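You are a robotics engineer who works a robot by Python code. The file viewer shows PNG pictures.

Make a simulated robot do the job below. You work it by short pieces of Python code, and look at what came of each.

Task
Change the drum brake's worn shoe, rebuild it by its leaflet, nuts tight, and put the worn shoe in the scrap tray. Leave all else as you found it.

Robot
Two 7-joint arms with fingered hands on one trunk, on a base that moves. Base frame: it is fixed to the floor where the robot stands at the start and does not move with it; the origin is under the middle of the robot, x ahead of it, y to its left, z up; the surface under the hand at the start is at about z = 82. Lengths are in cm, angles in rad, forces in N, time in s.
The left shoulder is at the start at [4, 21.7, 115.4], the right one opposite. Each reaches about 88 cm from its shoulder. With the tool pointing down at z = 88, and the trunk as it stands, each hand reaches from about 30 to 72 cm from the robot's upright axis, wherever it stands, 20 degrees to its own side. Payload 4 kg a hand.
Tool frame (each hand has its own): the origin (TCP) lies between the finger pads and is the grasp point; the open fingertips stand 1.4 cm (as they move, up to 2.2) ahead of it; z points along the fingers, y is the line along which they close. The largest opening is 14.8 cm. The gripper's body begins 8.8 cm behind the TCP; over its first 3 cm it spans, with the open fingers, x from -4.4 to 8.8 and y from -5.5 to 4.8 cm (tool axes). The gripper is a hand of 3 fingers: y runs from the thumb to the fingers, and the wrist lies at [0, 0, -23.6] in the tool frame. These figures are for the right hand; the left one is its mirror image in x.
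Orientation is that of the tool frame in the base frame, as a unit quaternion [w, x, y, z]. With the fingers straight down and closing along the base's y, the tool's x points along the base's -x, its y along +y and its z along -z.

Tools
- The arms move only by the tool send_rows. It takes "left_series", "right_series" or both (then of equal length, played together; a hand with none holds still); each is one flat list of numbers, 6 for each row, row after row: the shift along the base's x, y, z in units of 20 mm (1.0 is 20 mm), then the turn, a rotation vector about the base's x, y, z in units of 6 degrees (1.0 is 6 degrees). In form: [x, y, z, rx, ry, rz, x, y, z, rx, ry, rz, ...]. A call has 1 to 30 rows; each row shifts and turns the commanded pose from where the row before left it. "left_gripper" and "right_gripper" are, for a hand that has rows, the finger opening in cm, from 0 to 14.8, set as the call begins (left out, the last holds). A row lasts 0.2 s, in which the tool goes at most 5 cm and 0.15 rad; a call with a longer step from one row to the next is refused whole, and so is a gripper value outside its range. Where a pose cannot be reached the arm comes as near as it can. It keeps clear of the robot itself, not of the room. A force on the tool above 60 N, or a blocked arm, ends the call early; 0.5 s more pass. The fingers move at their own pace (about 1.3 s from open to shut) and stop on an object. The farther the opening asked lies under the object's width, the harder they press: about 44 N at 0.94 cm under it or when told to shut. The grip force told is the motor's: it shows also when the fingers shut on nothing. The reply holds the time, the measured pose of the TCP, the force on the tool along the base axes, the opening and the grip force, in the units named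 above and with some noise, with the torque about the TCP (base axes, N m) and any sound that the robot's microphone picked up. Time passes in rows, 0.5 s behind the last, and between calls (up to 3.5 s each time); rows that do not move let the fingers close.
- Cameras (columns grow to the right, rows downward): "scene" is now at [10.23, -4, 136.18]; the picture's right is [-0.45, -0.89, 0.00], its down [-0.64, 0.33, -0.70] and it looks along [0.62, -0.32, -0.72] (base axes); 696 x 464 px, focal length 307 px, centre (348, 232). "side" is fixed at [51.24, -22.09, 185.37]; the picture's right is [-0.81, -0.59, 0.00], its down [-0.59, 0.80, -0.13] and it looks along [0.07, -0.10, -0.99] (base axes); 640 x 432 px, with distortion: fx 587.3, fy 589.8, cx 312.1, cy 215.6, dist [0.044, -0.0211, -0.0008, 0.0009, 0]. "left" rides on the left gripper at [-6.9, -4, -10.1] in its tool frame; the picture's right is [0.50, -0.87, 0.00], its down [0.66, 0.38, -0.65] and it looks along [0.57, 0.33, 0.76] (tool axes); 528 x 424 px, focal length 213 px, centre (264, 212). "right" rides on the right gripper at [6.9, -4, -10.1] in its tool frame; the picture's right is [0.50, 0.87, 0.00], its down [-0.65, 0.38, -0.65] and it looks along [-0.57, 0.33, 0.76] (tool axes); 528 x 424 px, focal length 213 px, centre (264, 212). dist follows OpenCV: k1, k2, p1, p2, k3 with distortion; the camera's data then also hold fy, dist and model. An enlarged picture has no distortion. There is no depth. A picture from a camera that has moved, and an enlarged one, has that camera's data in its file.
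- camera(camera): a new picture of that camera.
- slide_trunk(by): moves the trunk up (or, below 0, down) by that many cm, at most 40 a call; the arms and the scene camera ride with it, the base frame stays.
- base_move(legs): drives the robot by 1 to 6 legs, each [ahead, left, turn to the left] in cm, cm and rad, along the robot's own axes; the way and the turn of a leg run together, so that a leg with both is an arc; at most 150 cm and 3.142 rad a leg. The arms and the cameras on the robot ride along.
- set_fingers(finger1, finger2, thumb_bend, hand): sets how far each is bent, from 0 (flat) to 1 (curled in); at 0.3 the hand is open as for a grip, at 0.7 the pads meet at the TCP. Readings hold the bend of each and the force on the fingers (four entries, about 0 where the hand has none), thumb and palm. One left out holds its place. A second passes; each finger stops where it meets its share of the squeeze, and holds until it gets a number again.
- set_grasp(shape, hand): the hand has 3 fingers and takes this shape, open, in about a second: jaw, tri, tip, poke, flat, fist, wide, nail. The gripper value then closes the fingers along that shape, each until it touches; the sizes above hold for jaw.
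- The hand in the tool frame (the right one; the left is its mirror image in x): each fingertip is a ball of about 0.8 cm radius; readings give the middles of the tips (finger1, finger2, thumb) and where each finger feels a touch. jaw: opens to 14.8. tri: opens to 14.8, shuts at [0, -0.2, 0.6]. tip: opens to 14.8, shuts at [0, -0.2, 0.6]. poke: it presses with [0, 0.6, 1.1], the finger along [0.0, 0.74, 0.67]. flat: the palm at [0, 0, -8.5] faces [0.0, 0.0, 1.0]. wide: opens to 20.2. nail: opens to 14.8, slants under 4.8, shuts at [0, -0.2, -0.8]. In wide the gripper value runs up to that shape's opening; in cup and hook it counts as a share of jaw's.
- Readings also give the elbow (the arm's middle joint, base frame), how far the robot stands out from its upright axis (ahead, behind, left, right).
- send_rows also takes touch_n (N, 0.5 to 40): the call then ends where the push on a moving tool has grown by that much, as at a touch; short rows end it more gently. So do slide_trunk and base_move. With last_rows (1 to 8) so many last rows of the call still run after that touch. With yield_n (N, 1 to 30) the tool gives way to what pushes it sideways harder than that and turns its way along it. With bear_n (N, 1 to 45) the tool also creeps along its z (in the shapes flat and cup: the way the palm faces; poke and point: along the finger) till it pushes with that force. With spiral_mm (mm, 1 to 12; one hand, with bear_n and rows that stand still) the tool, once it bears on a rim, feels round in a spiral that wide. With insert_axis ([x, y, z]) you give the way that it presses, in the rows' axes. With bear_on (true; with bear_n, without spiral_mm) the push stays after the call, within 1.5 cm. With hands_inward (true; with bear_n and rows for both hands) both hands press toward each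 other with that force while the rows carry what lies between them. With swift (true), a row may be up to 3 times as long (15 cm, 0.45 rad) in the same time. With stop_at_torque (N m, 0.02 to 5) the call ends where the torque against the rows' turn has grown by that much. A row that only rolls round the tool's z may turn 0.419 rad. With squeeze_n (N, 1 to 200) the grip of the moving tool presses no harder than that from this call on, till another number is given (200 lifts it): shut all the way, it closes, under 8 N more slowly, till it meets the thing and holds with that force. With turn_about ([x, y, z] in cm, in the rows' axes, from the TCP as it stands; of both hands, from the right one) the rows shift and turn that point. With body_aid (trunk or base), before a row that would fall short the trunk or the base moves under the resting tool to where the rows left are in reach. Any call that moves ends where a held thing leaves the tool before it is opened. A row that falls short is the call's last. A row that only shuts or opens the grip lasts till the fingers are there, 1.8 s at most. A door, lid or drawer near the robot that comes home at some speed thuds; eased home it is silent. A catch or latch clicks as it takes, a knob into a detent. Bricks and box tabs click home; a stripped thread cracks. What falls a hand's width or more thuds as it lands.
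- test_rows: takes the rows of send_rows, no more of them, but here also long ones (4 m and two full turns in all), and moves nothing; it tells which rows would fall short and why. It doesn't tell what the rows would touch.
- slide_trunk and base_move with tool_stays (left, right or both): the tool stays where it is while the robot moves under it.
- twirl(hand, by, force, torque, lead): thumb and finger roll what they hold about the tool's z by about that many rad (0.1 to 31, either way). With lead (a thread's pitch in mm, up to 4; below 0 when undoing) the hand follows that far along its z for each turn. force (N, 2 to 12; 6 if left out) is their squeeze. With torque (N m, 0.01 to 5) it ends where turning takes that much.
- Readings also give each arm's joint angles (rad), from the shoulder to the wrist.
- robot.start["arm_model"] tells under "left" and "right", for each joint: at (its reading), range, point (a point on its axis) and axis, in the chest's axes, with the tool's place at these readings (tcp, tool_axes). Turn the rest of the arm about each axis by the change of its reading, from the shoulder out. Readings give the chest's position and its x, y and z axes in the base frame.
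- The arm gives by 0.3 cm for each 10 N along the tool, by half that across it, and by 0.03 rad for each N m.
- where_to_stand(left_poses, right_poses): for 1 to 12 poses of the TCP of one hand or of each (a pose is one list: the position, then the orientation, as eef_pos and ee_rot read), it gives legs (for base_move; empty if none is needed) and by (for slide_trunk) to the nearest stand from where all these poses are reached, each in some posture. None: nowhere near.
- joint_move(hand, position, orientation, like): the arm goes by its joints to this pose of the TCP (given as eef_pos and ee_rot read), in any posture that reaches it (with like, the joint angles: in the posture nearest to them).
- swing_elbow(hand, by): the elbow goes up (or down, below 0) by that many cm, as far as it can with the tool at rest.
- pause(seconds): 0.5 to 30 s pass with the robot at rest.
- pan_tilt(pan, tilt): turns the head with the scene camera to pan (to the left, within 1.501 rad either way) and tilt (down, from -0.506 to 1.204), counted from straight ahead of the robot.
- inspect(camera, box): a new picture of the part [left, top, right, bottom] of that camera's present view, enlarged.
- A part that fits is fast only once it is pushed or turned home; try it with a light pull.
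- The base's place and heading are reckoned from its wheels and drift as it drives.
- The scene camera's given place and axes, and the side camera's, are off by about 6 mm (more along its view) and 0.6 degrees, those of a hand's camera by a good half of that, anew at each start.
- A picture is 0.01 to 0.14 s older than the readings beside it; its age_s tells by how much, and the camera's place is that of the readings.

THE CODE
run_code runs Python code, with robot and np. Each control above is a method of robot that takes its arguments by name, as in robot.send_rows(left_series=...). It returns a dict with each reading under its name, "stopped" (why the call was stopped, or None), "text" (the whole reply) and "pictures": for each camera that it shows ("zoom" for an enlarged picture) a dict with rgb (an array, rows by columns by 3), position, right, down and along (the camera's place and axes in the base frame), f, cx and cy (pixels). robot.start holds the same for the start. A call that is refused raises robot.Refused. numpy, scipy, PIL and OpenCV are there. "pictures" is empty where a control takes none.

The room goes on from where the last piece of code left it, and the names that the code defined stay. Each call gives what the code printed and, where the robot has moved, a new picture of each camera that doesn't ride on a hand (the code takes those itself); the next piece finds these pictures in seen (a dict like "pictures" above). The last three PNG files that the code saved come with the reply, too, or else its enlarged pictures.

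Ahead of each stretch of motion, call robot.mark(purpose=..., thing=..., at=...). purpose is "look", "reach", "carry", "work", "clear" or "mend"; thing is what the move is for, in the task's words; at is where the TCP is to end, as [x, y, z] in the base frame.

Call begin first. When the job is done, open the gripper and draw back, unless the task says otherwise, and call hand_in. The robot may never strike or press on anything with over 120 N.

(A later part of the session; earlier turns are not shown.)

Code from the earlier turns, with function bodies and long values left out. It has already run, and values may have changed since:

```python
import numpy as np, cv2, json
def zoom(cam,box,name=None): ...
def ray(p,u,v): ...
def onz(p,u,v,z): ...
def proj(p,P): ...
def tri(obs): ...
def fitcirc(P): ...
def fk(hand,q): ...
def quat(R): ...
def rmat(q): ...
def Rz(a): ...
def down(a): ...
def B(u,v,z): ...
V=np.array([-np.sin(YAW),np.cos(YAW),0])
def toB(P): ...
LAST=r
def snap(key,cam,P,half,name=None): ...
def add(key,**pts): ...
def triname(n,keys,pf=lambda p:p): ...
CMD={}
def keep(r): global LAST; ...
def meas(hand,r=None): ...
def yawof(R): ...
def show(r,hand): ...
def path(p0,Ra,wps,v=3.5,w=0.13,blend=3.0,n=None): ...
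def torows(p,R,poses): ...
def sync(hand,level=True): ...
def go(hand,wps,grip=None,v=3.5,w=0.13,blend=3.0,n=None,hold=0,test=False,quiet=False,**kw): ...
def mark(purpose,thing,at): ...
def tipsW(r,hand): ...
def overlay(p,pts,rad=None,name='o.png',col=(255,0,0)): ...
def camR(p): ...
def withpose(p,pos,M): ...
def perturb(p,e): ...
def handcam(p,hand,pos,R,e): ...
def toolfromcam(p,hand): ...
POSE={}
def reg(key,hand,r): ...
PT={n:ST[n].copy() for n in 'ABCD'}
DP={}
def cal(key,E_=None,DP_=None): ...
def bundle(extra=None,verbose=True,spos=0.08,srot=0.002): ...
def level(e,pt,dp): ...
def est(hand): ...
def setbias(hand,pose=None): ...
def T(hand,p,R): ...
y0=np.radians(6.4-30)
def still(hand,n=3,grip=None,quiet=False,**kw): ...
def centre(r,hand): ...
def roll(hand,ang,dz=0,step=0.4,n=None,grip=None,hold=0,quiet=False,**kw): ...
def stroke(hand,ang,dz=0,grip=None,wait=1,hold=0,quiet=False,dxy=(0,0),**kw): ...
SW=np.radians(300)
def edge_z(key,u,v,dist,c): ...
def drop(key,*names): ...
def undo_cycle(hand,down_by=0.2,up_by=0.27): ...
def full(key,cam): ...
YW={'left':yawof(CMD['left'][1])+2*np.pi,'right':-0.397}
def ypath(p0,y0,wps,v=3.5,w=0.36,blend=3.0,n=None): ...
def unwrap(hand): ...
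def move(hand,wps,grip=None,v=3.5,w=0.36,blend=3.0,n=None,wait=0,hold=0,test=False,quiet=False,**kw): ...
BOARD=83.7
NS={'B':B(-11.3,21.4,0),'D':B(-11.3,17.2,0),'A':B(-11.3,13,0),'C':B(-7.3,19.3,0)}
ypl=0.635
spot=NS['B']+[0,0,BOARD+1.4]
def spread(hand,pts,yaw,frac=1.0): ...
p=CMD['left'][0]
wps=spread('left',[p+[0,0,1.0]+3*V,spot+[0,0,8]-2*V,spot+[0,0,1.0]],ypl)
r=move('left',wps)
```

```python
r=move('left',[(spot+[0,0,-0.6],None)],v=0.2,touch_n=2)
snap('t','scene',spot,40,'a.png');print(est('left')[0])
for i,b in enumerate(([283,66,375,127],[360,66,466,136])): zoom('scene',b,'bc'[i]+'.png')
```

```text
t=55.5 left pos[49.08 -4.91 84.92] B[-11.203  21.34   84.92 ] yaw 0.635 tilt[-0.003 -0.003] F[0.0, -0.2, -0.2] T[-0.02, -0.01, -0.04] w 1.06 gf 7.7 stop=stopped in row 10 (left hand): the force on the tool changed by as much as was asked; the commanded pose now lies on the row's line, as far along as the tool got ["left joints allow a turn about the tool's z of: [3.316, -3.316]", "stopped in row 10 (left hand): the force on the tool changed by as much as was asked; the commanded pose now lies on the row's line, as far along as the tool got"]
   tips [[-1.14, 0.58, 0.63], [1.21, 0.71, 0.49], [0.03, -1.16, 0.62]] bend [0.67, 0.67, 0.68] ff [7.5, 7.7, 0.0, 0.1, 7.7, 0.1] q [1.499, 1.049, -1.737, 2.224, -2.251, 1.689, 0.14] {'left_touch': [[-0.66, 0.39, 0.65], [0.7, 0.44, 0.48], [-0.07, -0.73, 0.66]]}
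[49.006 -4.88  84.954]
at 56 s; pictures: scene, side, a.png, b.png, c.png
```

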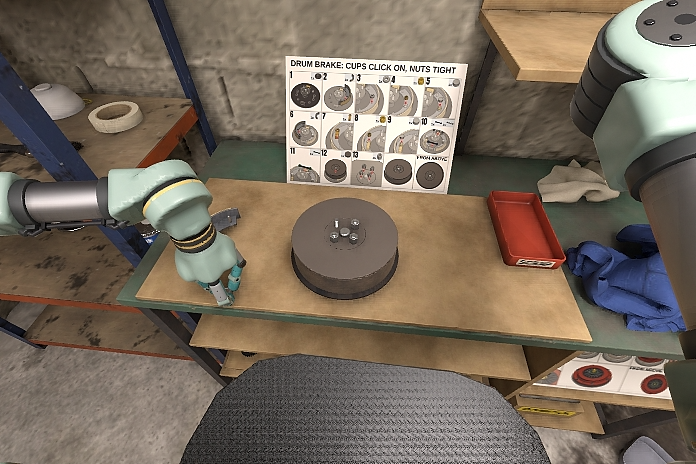

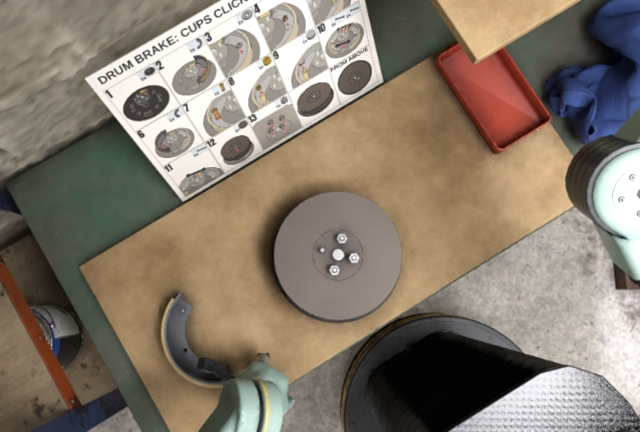

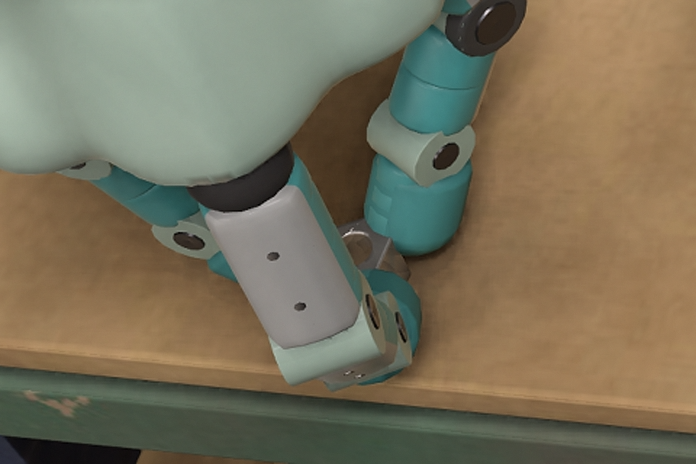

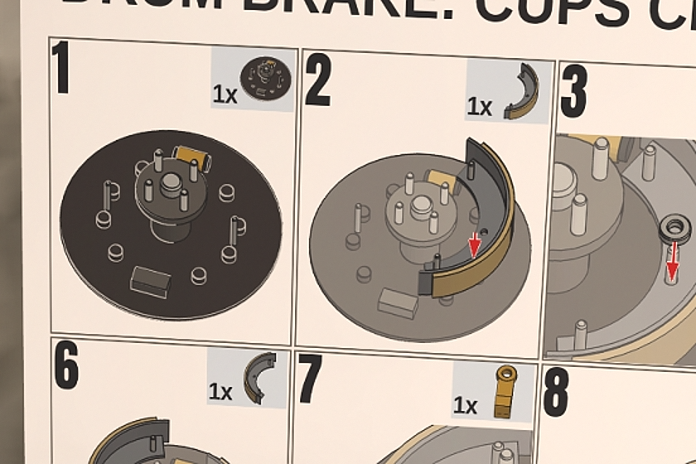

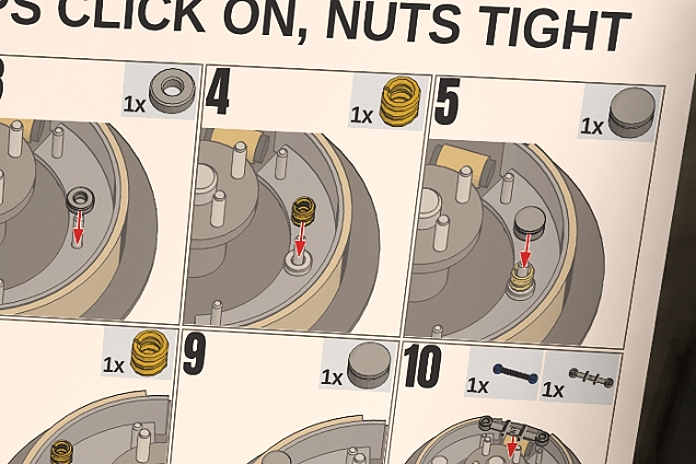

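```python
def resync(hand,X):
    """after a stop the command lies on the rows' line, as far as the tool got"""
    pm,Rm=est(hand); ym=yawof(Rm); X=np.array(X); best=None
    for i in range(len(X)-1):
        a,b=X[i].copy(),X[i+1].copy(); m=np.r_[pm,ym+2*np.pi*np.round((a[3]-ym)/2/np.pi)]; W=np.array([1,1,1,10.]); d=(b-a)*W
        s=np.clip(((m-a)*W)@d/max(d@d,1e-12),0,1); x=a+s*(b-a); e=np.linalg.norm((x-m)*W)
        if best is None or e<best[0]: best=(e,x)
    x=best[1]
    if best[0]>0.6: x=np.r_[pm,ym+2*np.pi*np.round((x[3]-ym)/2/np.pi)]; print('resync off line',best[0])
    CMD[hand]=(x[:3],down(x[3])); YW[hand]=x[3]
def play(hand,X,grip=None,test=False,quiet=False,**kw):
    p,R=CMD[hand]; poses=[(x[:3],down(x[3])) for x in X]
    a={hand+'_series':torows(p,R,poses)}
    if test:
        r=robot.test_rows(**a); print(len(poses),r['text']); return r
    if grip is not None: a[hand+'_gripper']=float(grip)
    x0=np.r_[p,YW[hand]]
    r=keep(robot.send_rows(**a,**kw))
    if r['stopped']: resync(hand,[x0]+list(X))
    else: CMD[hand]=poses[-1]; YW[hand]=X[-1][3]
    if not quiet: show(r,hand)
    return r
def move(hand,wps,grip=None,v=3.5,w=0.14,blend=3.0,n=None,wait=0,hold=0,**kw):
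    p,R=CMD[hand]; X=ypath(p,YW[hand],wps,v,w,blend,n); X=[np.r_[p,YW[hand]]]*wait+X+[X[-1]]*hold
    return play(hand,X,grip,**kw)
def stroke(hand,ang,dz=0,grip=None,wait=1,hold=0,step=0.41,**kw):
    x=np.r_[CMD[hand][0],YW[hand]]; n=int(np.ceil(abs(ang)/step-1e-9))
    X=[x]*wait+[x+np.array([0,0,dz,ang])*(i+1)/n for i in range(n)]; X+=[X[-1]]*hold
    return play(hand,X,grip,**kw)
def show(r,hand):
    p,R=meas(hand,r)
    ex=[l for l in r['text'].split('\n') if not any(l.startswith(s) for s in ('left_','right_','time_s','trunk','robot x','stands','chest','head','left joints','right joints','stopped in'))]
    print(f"t={r['time_s']} {hand} pos{p} B{toB(p)} yaw {yawof(R):.3f} tilt{(R[:2,2])} F{r[hand+'_force']} mF{r.get(hand+'_mean force')} T{r[hand+'_wrist_torque']} w {r[hand+'_grip_width']} gf {r[hand+'_gripper_force']}",('STOP: '+r['stopped'][:110]) if r['stopped'] else '',ex or '')
    print('   tips',r[hand+'_fingertips'],'ff',r[hand+'_finger forces'],'touch',r.get(hand+'_touch'),'q',r[hand+'_joint angles'])
BOARD=83.5
CMD['left']=(np.r_[spot[:2],84.94],down(ypl)); YW['left']=ypl
NUTYAW={'B':ypl}
ZG=92.43
def reach_nut(n,yaw):
    p=CMD['left'][0]; t=np.r_[PT[n][:2],ZG]
    mark('clear','nut',p+[0,0,3])
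    move('left',[(p+[0,0,2.5],None)],grip=2.15,v=1.6,wait=1,quiet=True)
    mark('reach','nut',t)
    move('left',spread('left',[np.r_[p[:2],94.5]-2*V,t+[0,0,3.5]+2*V,t+[0,0,1.3]],yaw,0.95))
    return move('left',[(t,None)],v=0.45,touch_n=3)
r=reach_nut('D',y0)
snap('l14','left',PT['D'],70,'a.png');reg('l14','left',r)
snap('t','scene',spot,30,'b.png');
```

```text
t=60.8 left pos[ 50.94 -26.47  93.72] B[-1.343  2.077 93.72 ] yaw -0.413 tilt[-0.004  0.003] F[-0.5, -0.4, 0.5] mFNone T[-0.01, -0.03, 0.02] w 2.14 gf 0.1  
   tips [[-1.55, 0.93, 0.56], [1.55, 0.91, 0.45], [0.06, -1.74, 0.57]] ff [0.0, 0.1, 0.0, 0.0, 0.1, 0.0] touch None q [1.723, 0.438, -1.723, 1.78, -1.997, 1.758, -0.803]
t=62.2 left pos[ 50.89 -26.48  92.48] B[-1.386  2.049 92.48 ] yaw -0.413 tilt[-0.004  0.003] F[-0.4, 0.8, -0.1] mFNone T[0.01, -0.02, 0.02] w 2.14 gf 0.1  
   tips [[-1.55, 0.93, 0.56], [1.55, 0.91, 0.45], [0.06, -1.74, 0.57]] ff [0.0, 0.0, 0.1, 0.1, 0.1, 0.0] touch None q [1.7, 0.435, -1.731, 1.778, -2.012, 1.738, -0.792]
at 62 s; pictures: scene, side, a.png, b.png
```

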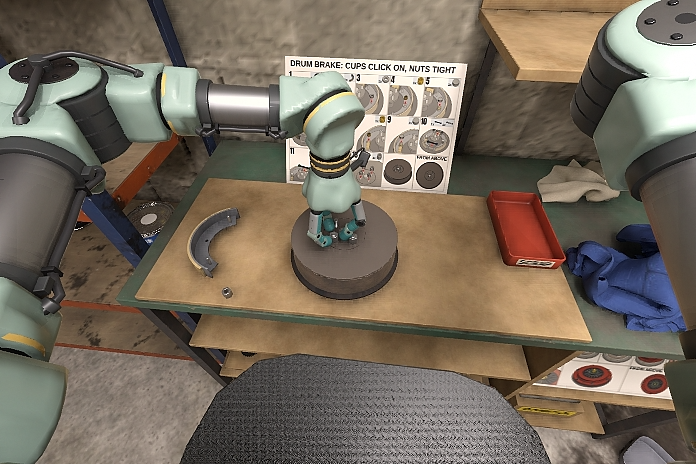

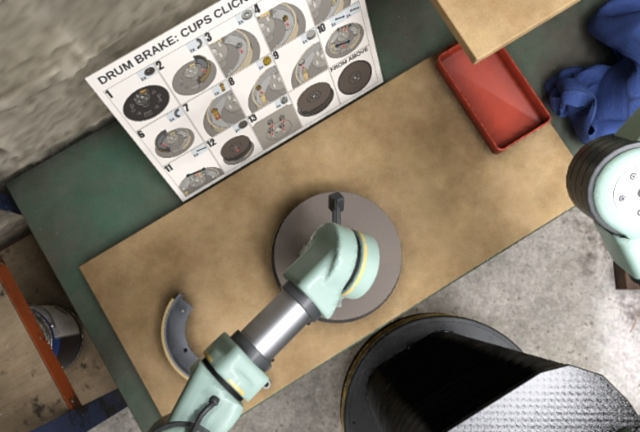

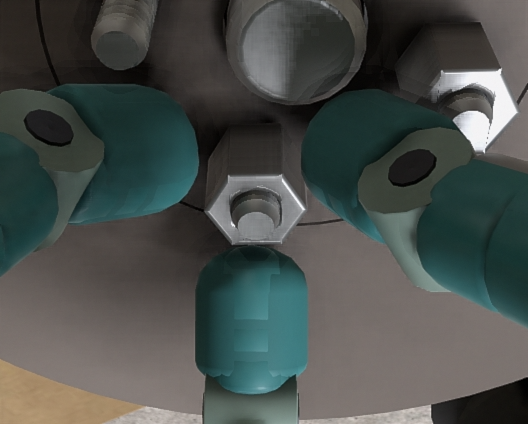

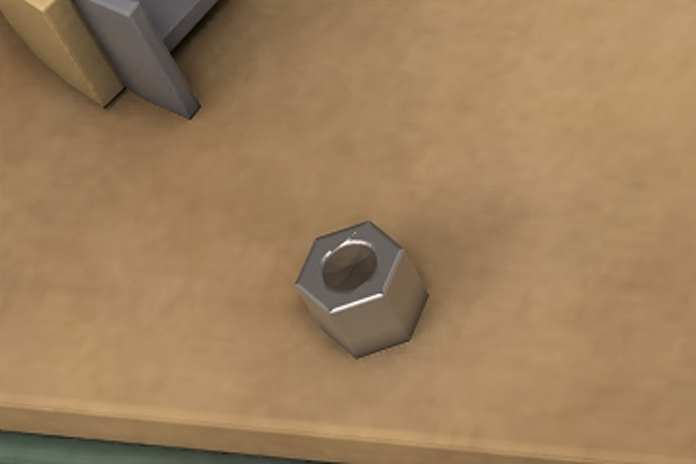

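```python
add('l14',D=(255,226),B=(118,48),hub=(298,50))
mark('work','nut',CMD['left'][0])
r=stroke('left',0.05,grip=0,wait=3,squeeze_n=30,quiet=True); print(r['left_wrist_torque'],r['left_finger forces'],r['left_force'])
for i in range(5):
    r=stroke('left',0.05,wait=0,quiet=True); print(round(YW['left']-y0,2),r['left_wrist_torque'],round(yawof(meas('left')[1])-y0,3))
    if abs(r['left_wrist_torque'][2])<0.04: break
snap('t','left',PT['D'],70,'a.png');
```

```text
[-0.04, 0.02, -0.02] [19.5, 18.6, 0.0, 0.0, 20.7, 0.0] [0.1, -1.3, -0.7]
0.1 [0.0, 0.02, -0.02] 0.097
at 65 s; pictures: scene, side, a.png
```

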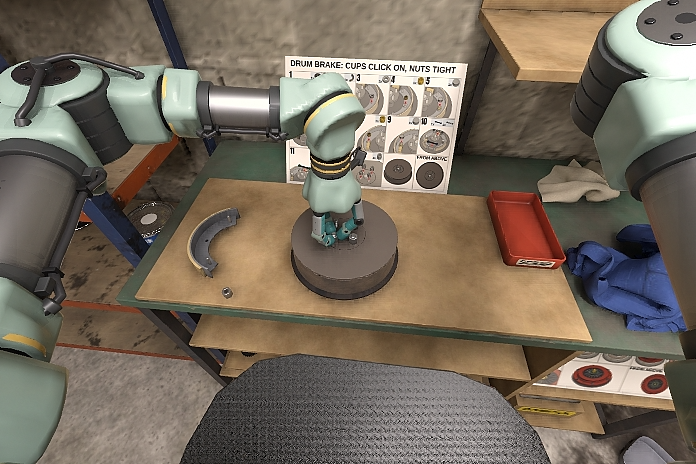

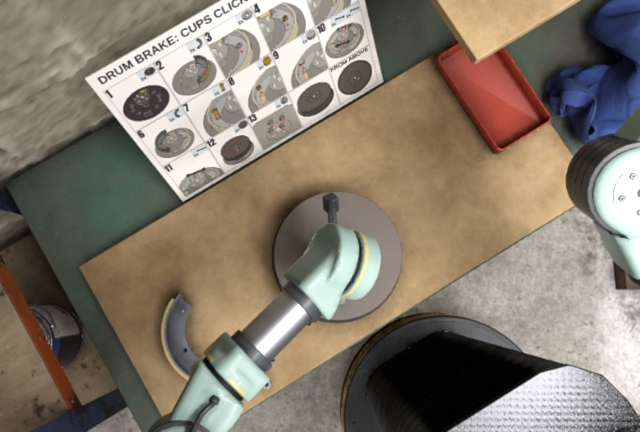

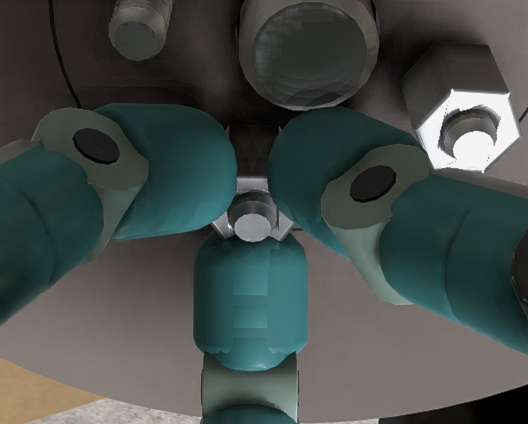

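```python
YEND=3.56
def rep(r,hand='left'):
    print(r['time_s'],r[hand+'_eef_pos'],'mF',r.get(hand+'_mean force'),'T',r[hand+'_wrist_torque'],'w',r[hand+'_grip_width'],'touch z',[t[2] for t in r.get(hand+'_touch',[]) if t],r['stopped'],[l for l in r['text'].split('\n') if 'sound' in l or 'hear' in l])
def nut_height(n):
    p=snap('t','scene',PT[n],25); return p
turns=0.1/2/np.pi
a=YEND-YW['left']; r=stroke('left',a,dz=0.15*a/2/np.pi,grip=0,wait=0,hold=2,squeeze_n=10,stop_at_torque=0.3,quiet=True); turns+=a/2/np.pi; rep(r)
snap('t','left',PT['D'],60,'a.png')
for i in range(2):
    stroke('left',-SW,dz=-0.03 if i==0 else -0.1,grip=2.1,quiet=True)
    r=stroke('left',SW,dz=0.16 if i==0 else 0.25,grip=0,wait=2,hold=2,squeeze_n=10,stop_at_torque=0.3,quiet=True); turns+=SW/2/np.pi; print(turns); rep(r)
    snap('t','left',PT['D'],60,'bc'[i]+'.png')
```

```text
67.6 [50.77, -26.5, 92.39] mF [-3.67, 1.27, -1.21] T [0.02, 0.05, 0.01] w 0.98 touch z [0.62, 0.61, 0.53] None []
1.4654804862960362
77.2 [50.79, -26.54, 92.53] mF [-1.41, -1.2, -1.43] T [0.0, 0.04, -0.01] w 1.33 touch z [0.69, 0.55, 0.56] None []
2.2988138196293697
85.7 [50.96, -26.63, 92.61] mF [0.26, -1.74, -1.63] T [-0.01, -0.02, -0.01] w 1.18 touch z [0.54, 0.61, 0.49] None []
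at 86 s; pictures: scene, side, a.png, b.png, c.png
```

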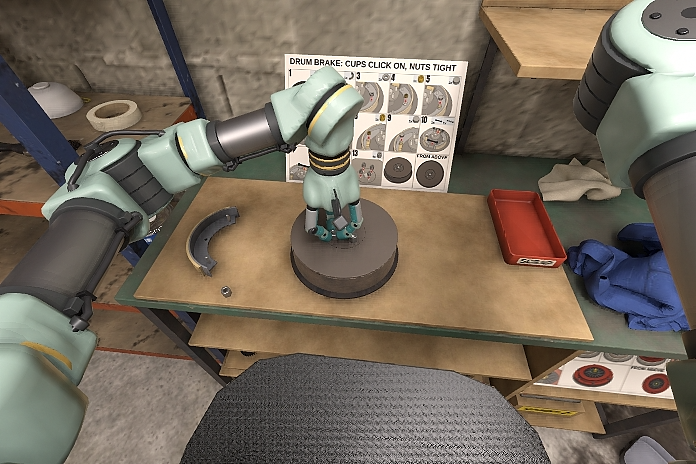

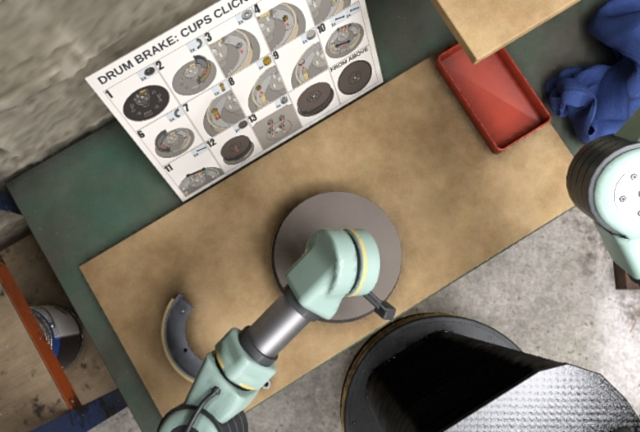

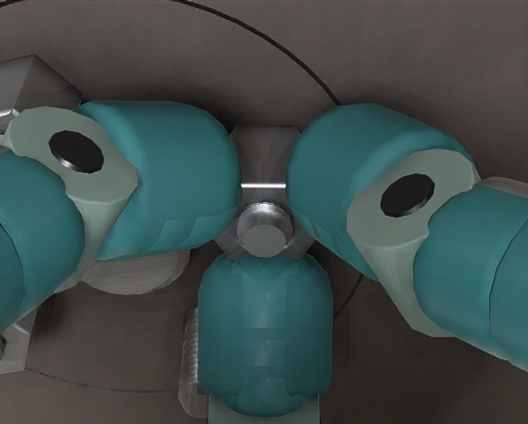

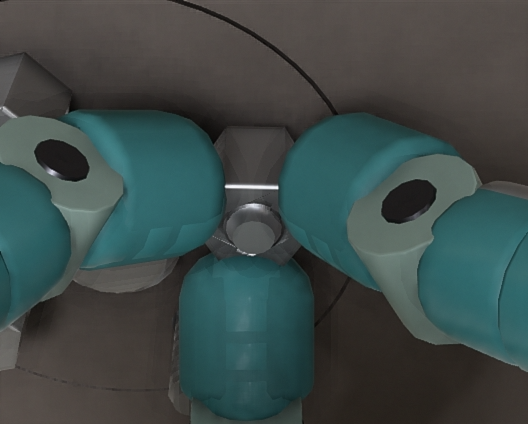

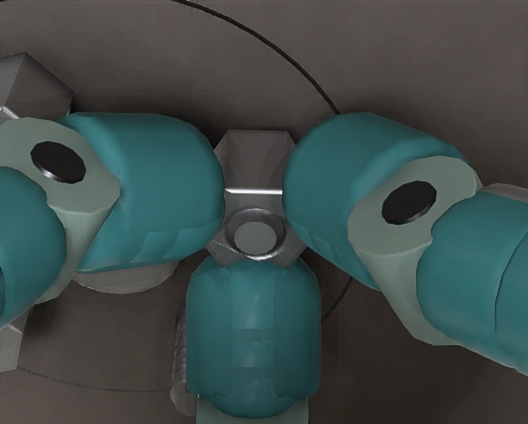

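```python
def finish_nut():
    global turns
    stroke('left',-SW,dz=-0.08,grip=2.1,quiet=True)
    for k,(a,dz) in enumerate(((np.radians(150),0.3),(np.radians(75),0.1),(np.radians(75),0.1))):
        r=stroke('left',a,dz=dz,grip=0,wait=2 if k==0 else 0,hold=2,squeeze_n=10,stop_at_torque=0.3,quiet=True); turns+=a/2/np.pi; print(turns); rep(r)
        if r['left_mean force'][2]>-0.9: return True
    return False
print(finish_nut())
snap('t','left',PT['D'],60,'a.png');snap('t','scene',PT['D'],25,'b.png');
```

```text
2.7154804862960362
92.7 [50.8, -26.41, 92.66] mF [-1.93, -0.2, -4.3] T [0.03, 0.01, -0.02] w 1.17 touch z [0.59, 0.57, 0.53] None []
2.9238138196293697
94.2 [50.79, -26.65, 93.23] mF [-1.32, 0.3, 1.65] T [0.02, 0.02, 0.0] w 1.1 touch z [1.24, 1.12, 1.12] None []
True
at 94 s; pictures: scene, side, a.png, b.png
```

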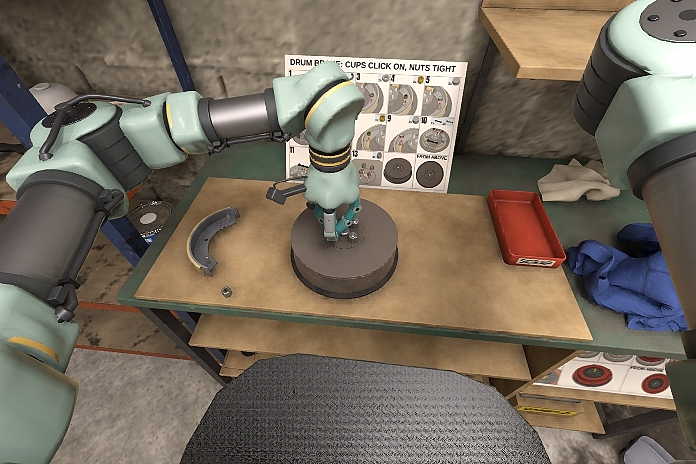

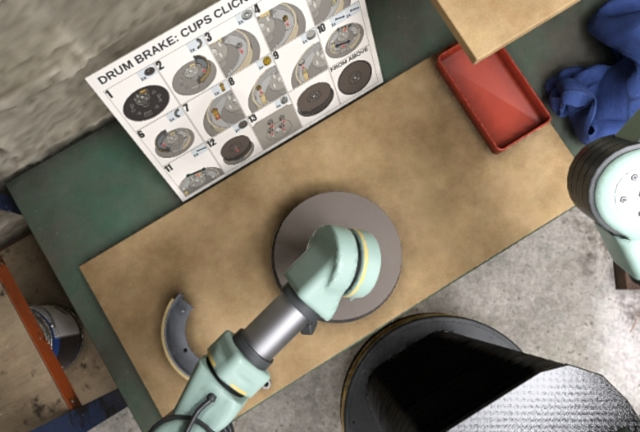

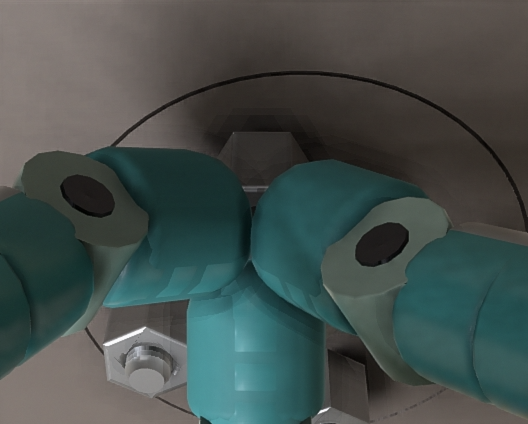

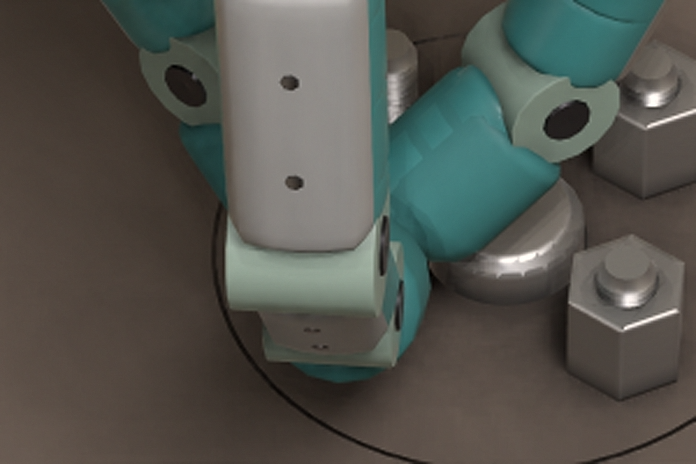

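```python
p=snap('l15','left',PT['D'],60);reg('l15','left',LAST)
add('l15',C=(147,378)); 
for n in 'ABC': print(n,proj(cal('l15'),PT[n]))
print(POSE['l15'][1],CMD['left'][0],YW)
print(edge_z('l15',262,189,0.73,PT['D']),edge_z('l15',262,131,0.73,PT['D']))
```

```text
A [[327.416 452.402]]
B [[457.662 324.961]]
C [[144.271 376.67 ]]
[ 50.817 -26.63   93.24 ] [ 50.812 -26.503  93.122] {'left': np.float64(2.251003061004253), 'right': -0.397}
92.53737290222578 91.00999136025509
at 94 s; pictures: 181_zoom.png
```

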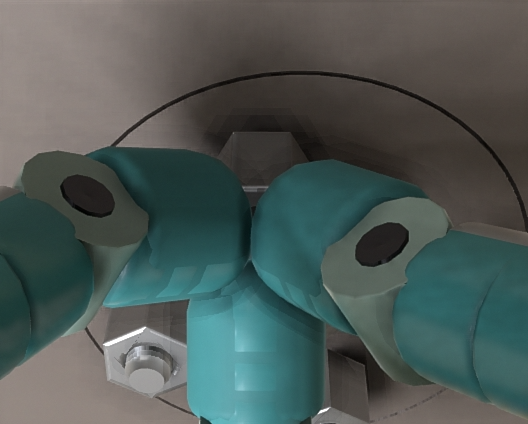

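```python
mark('work','nut',np.r_[PT['D'][:2],92.8])
stroke('left',-np.radians(120),dz=92.55-CMD['left'][0][2],grip=2.1,quiet=True)
r=stroke('left',np.radians(120),dz=0.25,grip=0,wait=2,hold=2,squeeze_n=10,stop_at_torque=0.3,quiet=True); rep(r)
snap('l16','left',PT['D'],60,'a.png');reg('l16','left',r)
```

```text
100.3 [50.84, -26.43, 92.53] mF [0.0, 0.07, 0.05] T [0.02, -0.01, 0.0] w 1.25 touch z [0.5, 0.45, 0.43] None []
at 100 s; pictures: scene, side, a.png
```

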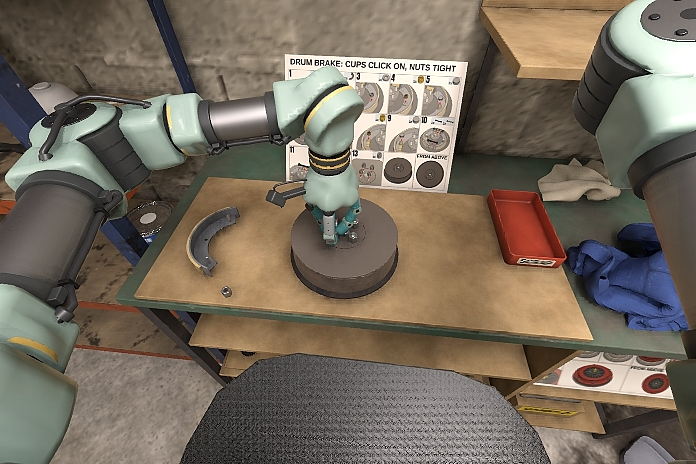

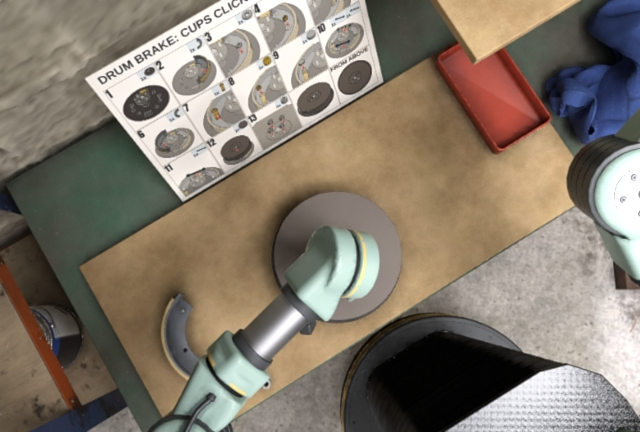

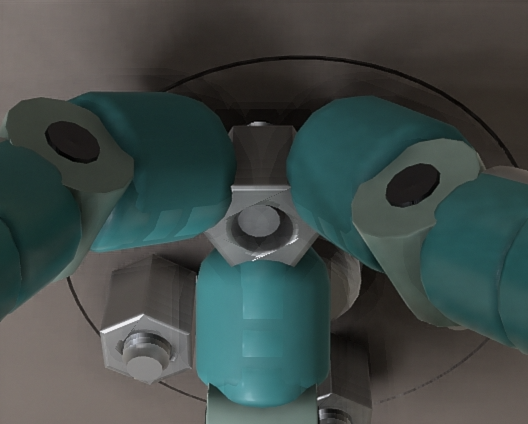

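```python
print(est('left')[0],CMD['left'][0],edge_z('l16',262,188,0.73,PT['D']))
def park_nut(n,yaw):
    p=CMD['left'][0]; spot=NS[n]+[0,0,BOARD+1.4]
    mark('carry','nut',spot)
    r=move('left',[(p+[0,0,2.4],None)],v=0.8,touch_n=4)
    if r['stopped'] or r['left_gripper_force']<2: return False
    r=move('left',spread('left',[p+[0,0,3.2]+2*V,spot+[0,0,8.5],spot+[0,0,0.8]],yaw,0.9),quiet=True)
    r=move('left',[(spot+[0,0,-0.6],None)],v=0.2,touch_n=2)
    NUTYAW[n]=yaw; return True
print(park_nut('D',ypl))
snap('t','scene',NS['D']+[0,0,85],40,'a.png');
```

```text
[ 50.853 -26.416  92.54 ] [ 50.812 -26.503  92.8  ] 92.49680862063269
t=102.1 left pos[ 50.87 -26.62  95.03] B[-1.351  1.911 95.03 ] yaw 2.246 tilt[-0.003 -0.001] F[-0.4, 0.4, 0.2] mFNone T[0.02, -0.01, 0.02] w 1.3 gf 10.0  
   tips [[-1.11, 0.59, 0.49], [1.15, 0.63, 0.51], [0.0, -1.3, 0.5]] ff [8.7, 8.4, 0.0, 0.0, 9.2, 0.0] touch [[-0.57, 0.4, 0.5], [0.75, 0.38, 0.49], [0.0, -0.82, 0.42]] q [1.58, 0.44, -1.466, 1.775, -2.238, 2.059, 1.717]
t=107.7 left pos[47.33 -8.79 84.86] B[-11.359  17.087  84.86 ] yaw 0.635 tilt[-0.003  0.001] F[-0.4, 0.1, 3.0] mFNone T[0.0, -0.02, -0.03] w 1.31 gf 10.1 STOP: stopped in row 6 (left hand): the force on the tool changed by as much as was asked; the commanded pose now li 
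   tips [[-1.11, 0.59, 0.49], [1.15, 0.63, 0.51], [0.0, -1.3, 0.5]] ff [8.8, 8.4, 0.0, 0.0, 9.4, 0.0] touch [[-0.67, 0.32, 0.42], [0.61, 0.33, 0.44], [-0.04, -0.76, 0.44]] q [1.531, 0.927, -1.766, 2.239, -2.246, 1.688, 0.278]
True
at 108 s; pictures: scene, side, a.png
```

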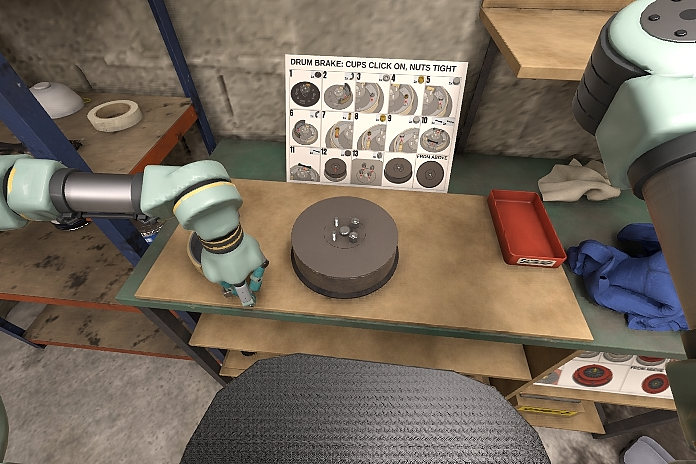

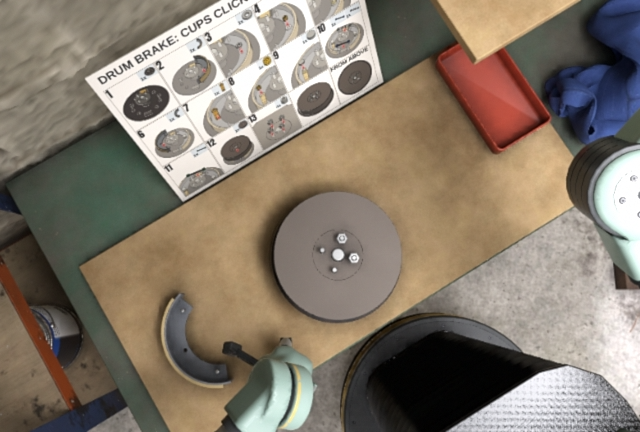

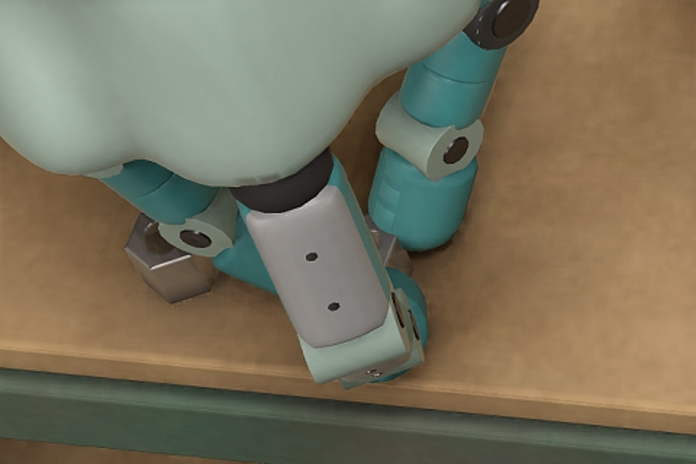

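```python
def reach_nut(n,yaw,openw=1.85):
    p=CMD['left'][0]; t=np.r_[PT[n][:2],ZG]
    mark('clear','nut',p+[0,0,3])
    move('left',[(p+[0,0,2.5],None)],grip=openw,v=1.6,wait=1,quiet=True)
    mark('reach','nut',t)
    move('left',spread('left',[np.r_[p[:2],94.5]-2*V,t+[0,0,3.5]+2*V,t+[0,0,1.3]],yaw,0.95),grip=2.2,quiet=True)
    return move('left',[(t,None)],v=0.45,touch_n=3)
def undo_nut(n):
    mark('work','nut',np.r_[PT[n][:2],92.9])
    r=stroke('left',YEND-YW['left'],dz=0.1,grip=0,wait=2,squeeze_n=12,stop_at_torque=0.3,quiet=True); rep(r)
    for dzb,a,dz in ((-0.03,SW,0.12),(-0.05,SW,0.12),(-0.05,np.radians(270),0.25)):
        if r['stopped']: return False
        stroke('left',-SW,dz=dzb,grip=2.1,quiet=True)
        r=stroke('left',a,dz=dz,grip=0,wait=2,hold=2 if a<5 else 0,squeeze_n=12,stop_at_torque=0.3,quiet=True); rep(r)
    return True
r=reach_nut('A',y0-np.pi/3)
snap('l17','left',PT['A'],70,'a.png');reg('l17','left',r)
if not r['stopped']:
    undo_nut('A')
    snap('t','left',PT['A'],70,'b.png');snap('t','scene',B(-11.3,19,84),40,'c.png')
```

```text
t=115.7 left pos[ 52.74 -31.3   92.6 ] B[ 2.147 -1.717 92.6  ] yaw -1.455 tilt[0.001 0.004] F[-0.1, -0.7, 0.6] mFNone T[0.01, 0.02, -0.02] w 2.36 gf 0.0  
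   tips [[-1.61, 0.95, 0.6], [1.68, 0.95, 0.53], [-0.02, -1.85, 0.61]] ff [0.1, 0.0, 0.0, 0.0, 0.0, 0.1] touch None q [1.778, 0.288, -1.85, 1.562, -1.854, 1.625, -1.888]
119.8 [52.78, -31.4, 92.81] mF None T [-0.02, 0.02, -0.03] w 1.12 touch z [1.21, 1.26, 1.05] None []
128.6 [52.7, -31.45, 93.11] mF None T [-0.01, 0.03, -0.03] w 0.85 touch z [1.25, 1.23, 1.12] None []
137.4 [52.72, -31.4, 93.14] mF None T [0.03, 0.02, -0.05] w 0.88 touch z [1.21, 1.21, 1.09] None []
146.0 [52.77, -31.42, 93.23] mF [0.4, -0.87, 3.05] T [0.0, 0.0, 0.0] w 0.98 touch z [1.27, 1.15, 1.07] None []
at 146 s; pictures: scene, side, a.png, b.png, c.png
```

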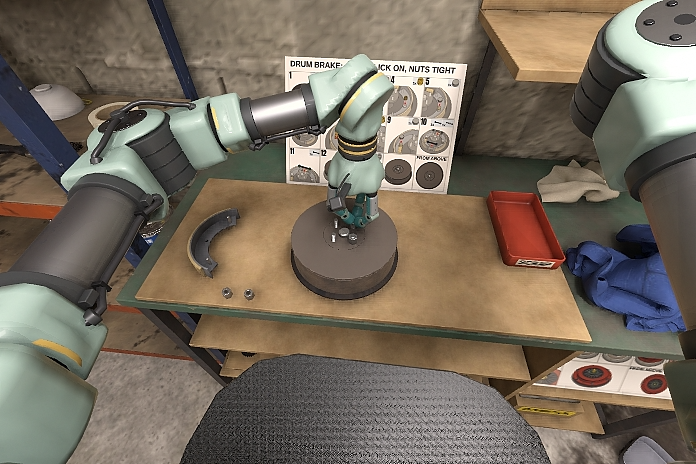

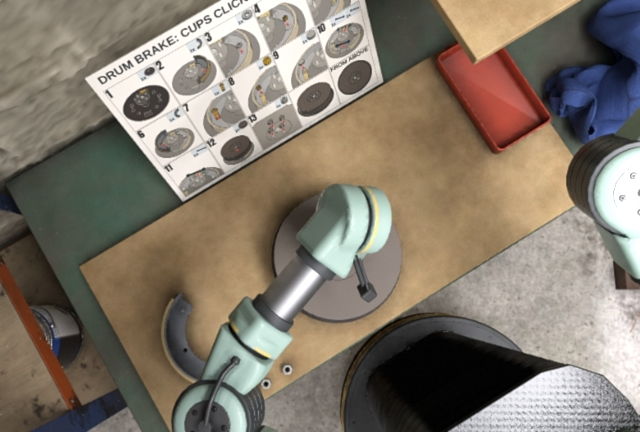

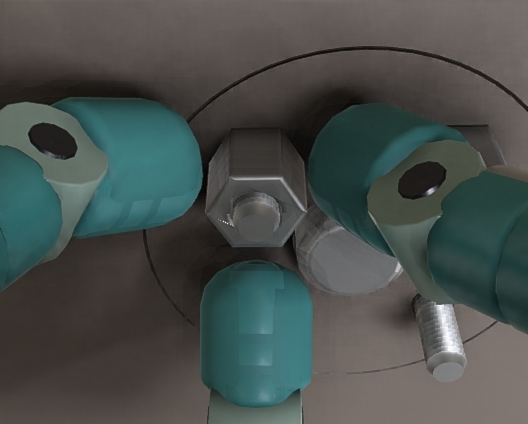

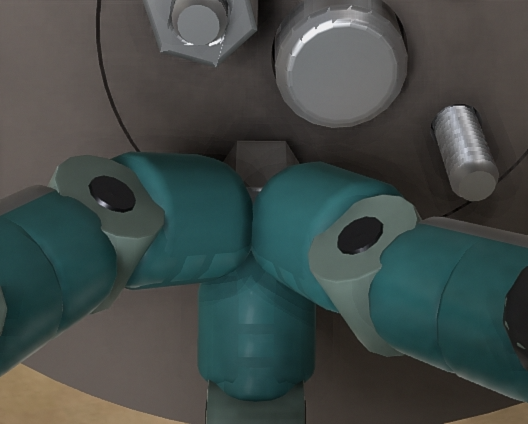

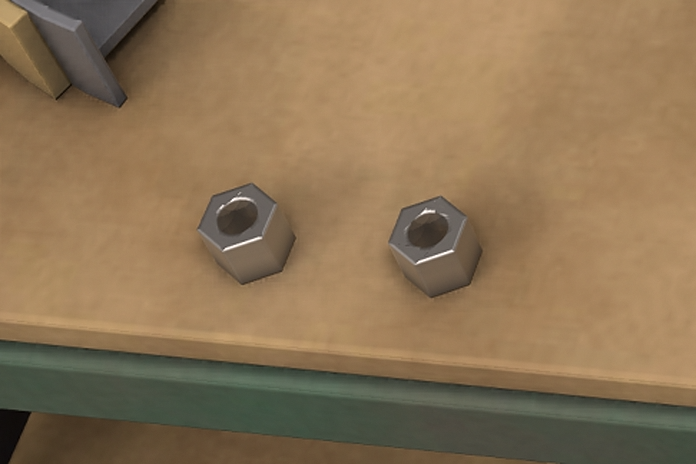

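```python
add('l17',A=(254,219),D=(447,372),hub=(347,259))
p=snap('l18','left',PT['A'],70,'a.png');reg('l18','left',LAST)
add('l18',C=(197,22),B=(479,187),hub=(339,76))
bundle(level)
print(POSE['l18'][1]+DP['l18'][:3],POSE['l17'][1]+DP['l17'][:3],CMD['left'][0],YW)
print(edge_z('l18',258,190,0.73,PT['A']),edge_z('l18',260,141,0.73,PT['A']),edge_z('l17',256,178,0.73,PT['A']),edge_z('l17',256,128,0.73,PT['A']))
snap('t','scene',PT['A'],25,'b.png');
```

```text
cost 31.7 245
left [ 0.114 -0.201 -0.119] [0.0015, -0.0015, -0.0084] +- [0.057 0.063 0.078]
right [ 0. -0. -0.] [-0.0, -0.0, 0.0] +- [0.25 0.25 0.35]
scene [-0.124 -0.158  0.462] [-0.0007, 0.0006, 0.0077] +- [0.303 0.306 0.41 ]
side [-0.127 -0.078  0.099] [0.0008, -0.0043, 0.0022] +- [0.563 0.555 0.728]
A [ 52.811 -31.267  92.436] +- [0.032 0.033 0.069] B [ 2.2   -1.659 92.436]
B [ 54.196 -27.89   92.433] +- [0.03  0.03  0.069] B [ 2.208  1.991 92.433]
C [ 49.433 -29.888  92.424] +- [0.036 0.036 0.07 ] B [-1.448 -1.658 92.424]
D [ 50.814 -26.519  92.442] +- [0.033 0.032 0.07 ] B [-1.441  1.984 92.442]
hub [ 51.831 -28.879  91.209] +- [0.031 0.031 0.075] B [ 0.392  0.182 91.209]
{'l1': [0.02, 0.04, -0.0], 'l10': [-0.04, -0.0, 0.0], 'l14': [0.03, -0.04, -0.03], 'l15': [-0.04, 0.0, -0.0], 'l17': [0.02, 0.07, -0.0], 'l18': [0.02, 0.07, -0.03], 'l2': [-0.02, -0.01, 0.01], 'l3': [0.0, -0.04, -0.03], 'l5': [-0.0, -0.03, 0.01], 'l6': [0.04, -0.0, 0.01], 'l7': [0.02, -0.01, -0.0], 'l8': [-0.01, 0.0, 0.04], 'l9': [-0.04, -0.04, 0.03]}
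worst [(('l17', 'A'), [-0.9, 5.0]), (('l17', 'hub'), [3.7, -0.9]), (('l18', 'hub'), [3.5, -1.8]), (('l8', 'hub'), [-1.5, 2.8]), (('l9', 'hub'), [-0.0, -2.8])]
[ 52.807 -31.327  93.189] [ 52.799 -31.263  92.663] [ 52.81  -31.242  92.89 ] {'left': np.float64(3.0364012244017005), 'right': -0.397}
92.38996074251394 90.85942796792168 92.15836618506823 90.66073635713242
at 146 s; pictures: a.png, b.png
```

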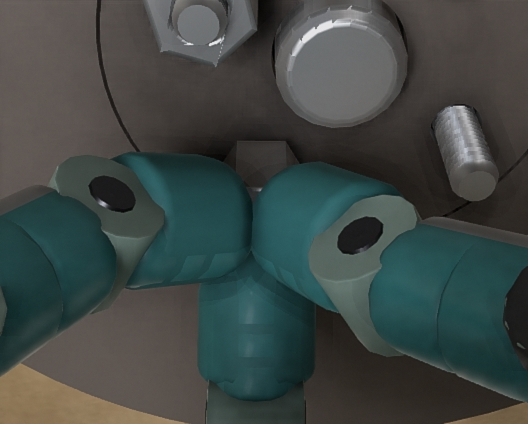

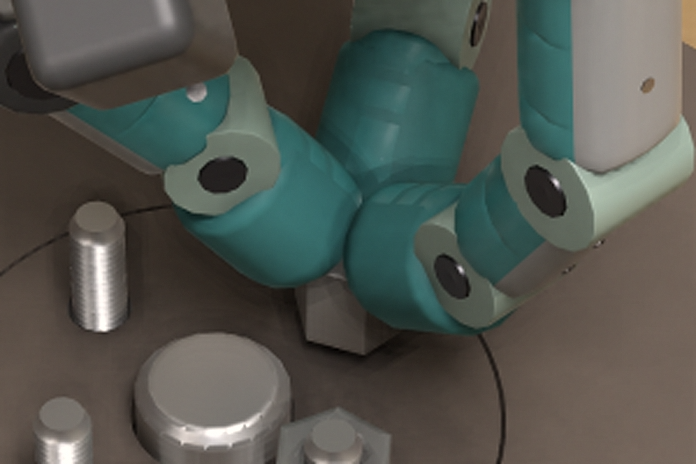

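```python
def trim(hand,k=0.8,axes=(1,1,1)):
    p,_=est(hand); d=(p-CMD[hand][0])*k*np.array(axes); CMD[hand]=(CMD[hand][0]+d,CMD[hand][1]); return d
def back(ang,target,grip=2.1):
    x=np.r_[CMD['left'][0],YW['left']]; n=int(np.ceil(abs(ang)/0.41)); d=np.r_[target-x[:3],ang]
    return play('left',[x]+[x+d*(i+1)/n for i in range(n)],grip,quiet=True)
CMD['left']=(CMD['left'][0]+[0,-0.03,0.2],CMD['left'][1])
mark('work','nut',np.r_[PT['A'][:2],92.8])
back(-np.radians(270),np.r_[PT['A'][:2],92.48]); print(est('left')[0],YW); print(trim('left',0.6))
snap('t','left',PT['A'],70,'a.png')
```

```text
[ 52.912 -31.306  92.548] {'left': np.float64(-1.6759877559829892), 'right': -0.397}
[ 0.061 -0.023  0.041]
at 150 s; pictures: scene, side, a.png
```

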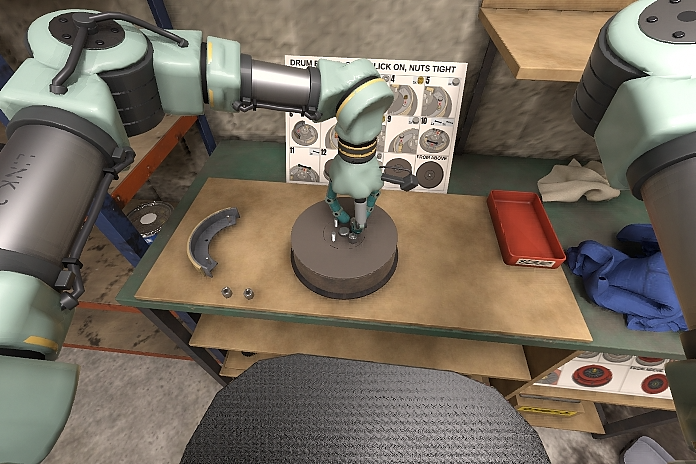

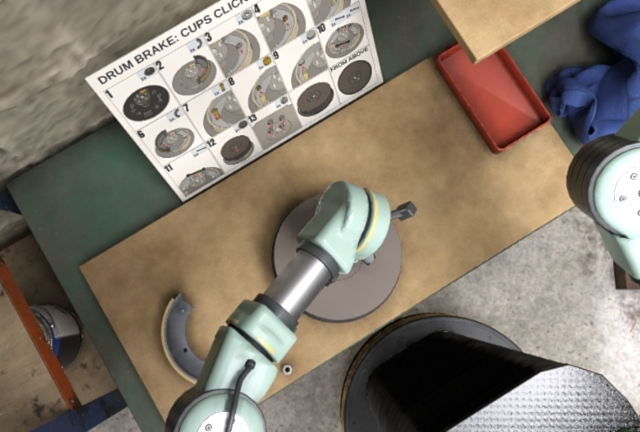

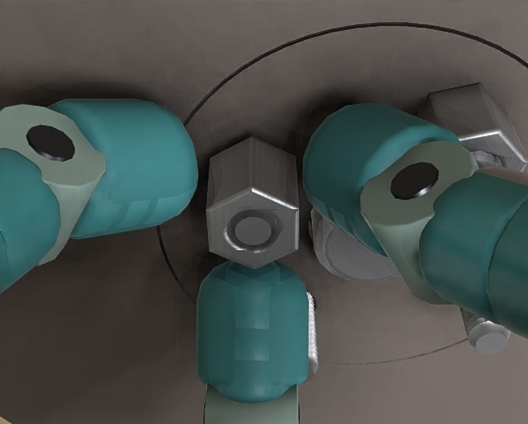

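```python
stroke('left',-np.radians(30),wait=0,quiet=True)
r=stroke('left',np.radians(330),dz=0.22,grip=0,wait=2,hold=2,squeeze_n=12,stop_at_torque=0.3,quiet=True); rep(r)
snap('t','left',PT['A'],70,'a.png');snap('t','scene',PT['A'],25,'b.png');
```

```text
155.2 [52.8, -31.38, 92.83] mF [0.72, 0.29, 0.2] T [0.01, 0.02, 0.01] w 1.11 touch z [0.56, 0.48, 0.48] None []
at 155 s; pictures: scene, side, a.png, b.png
```

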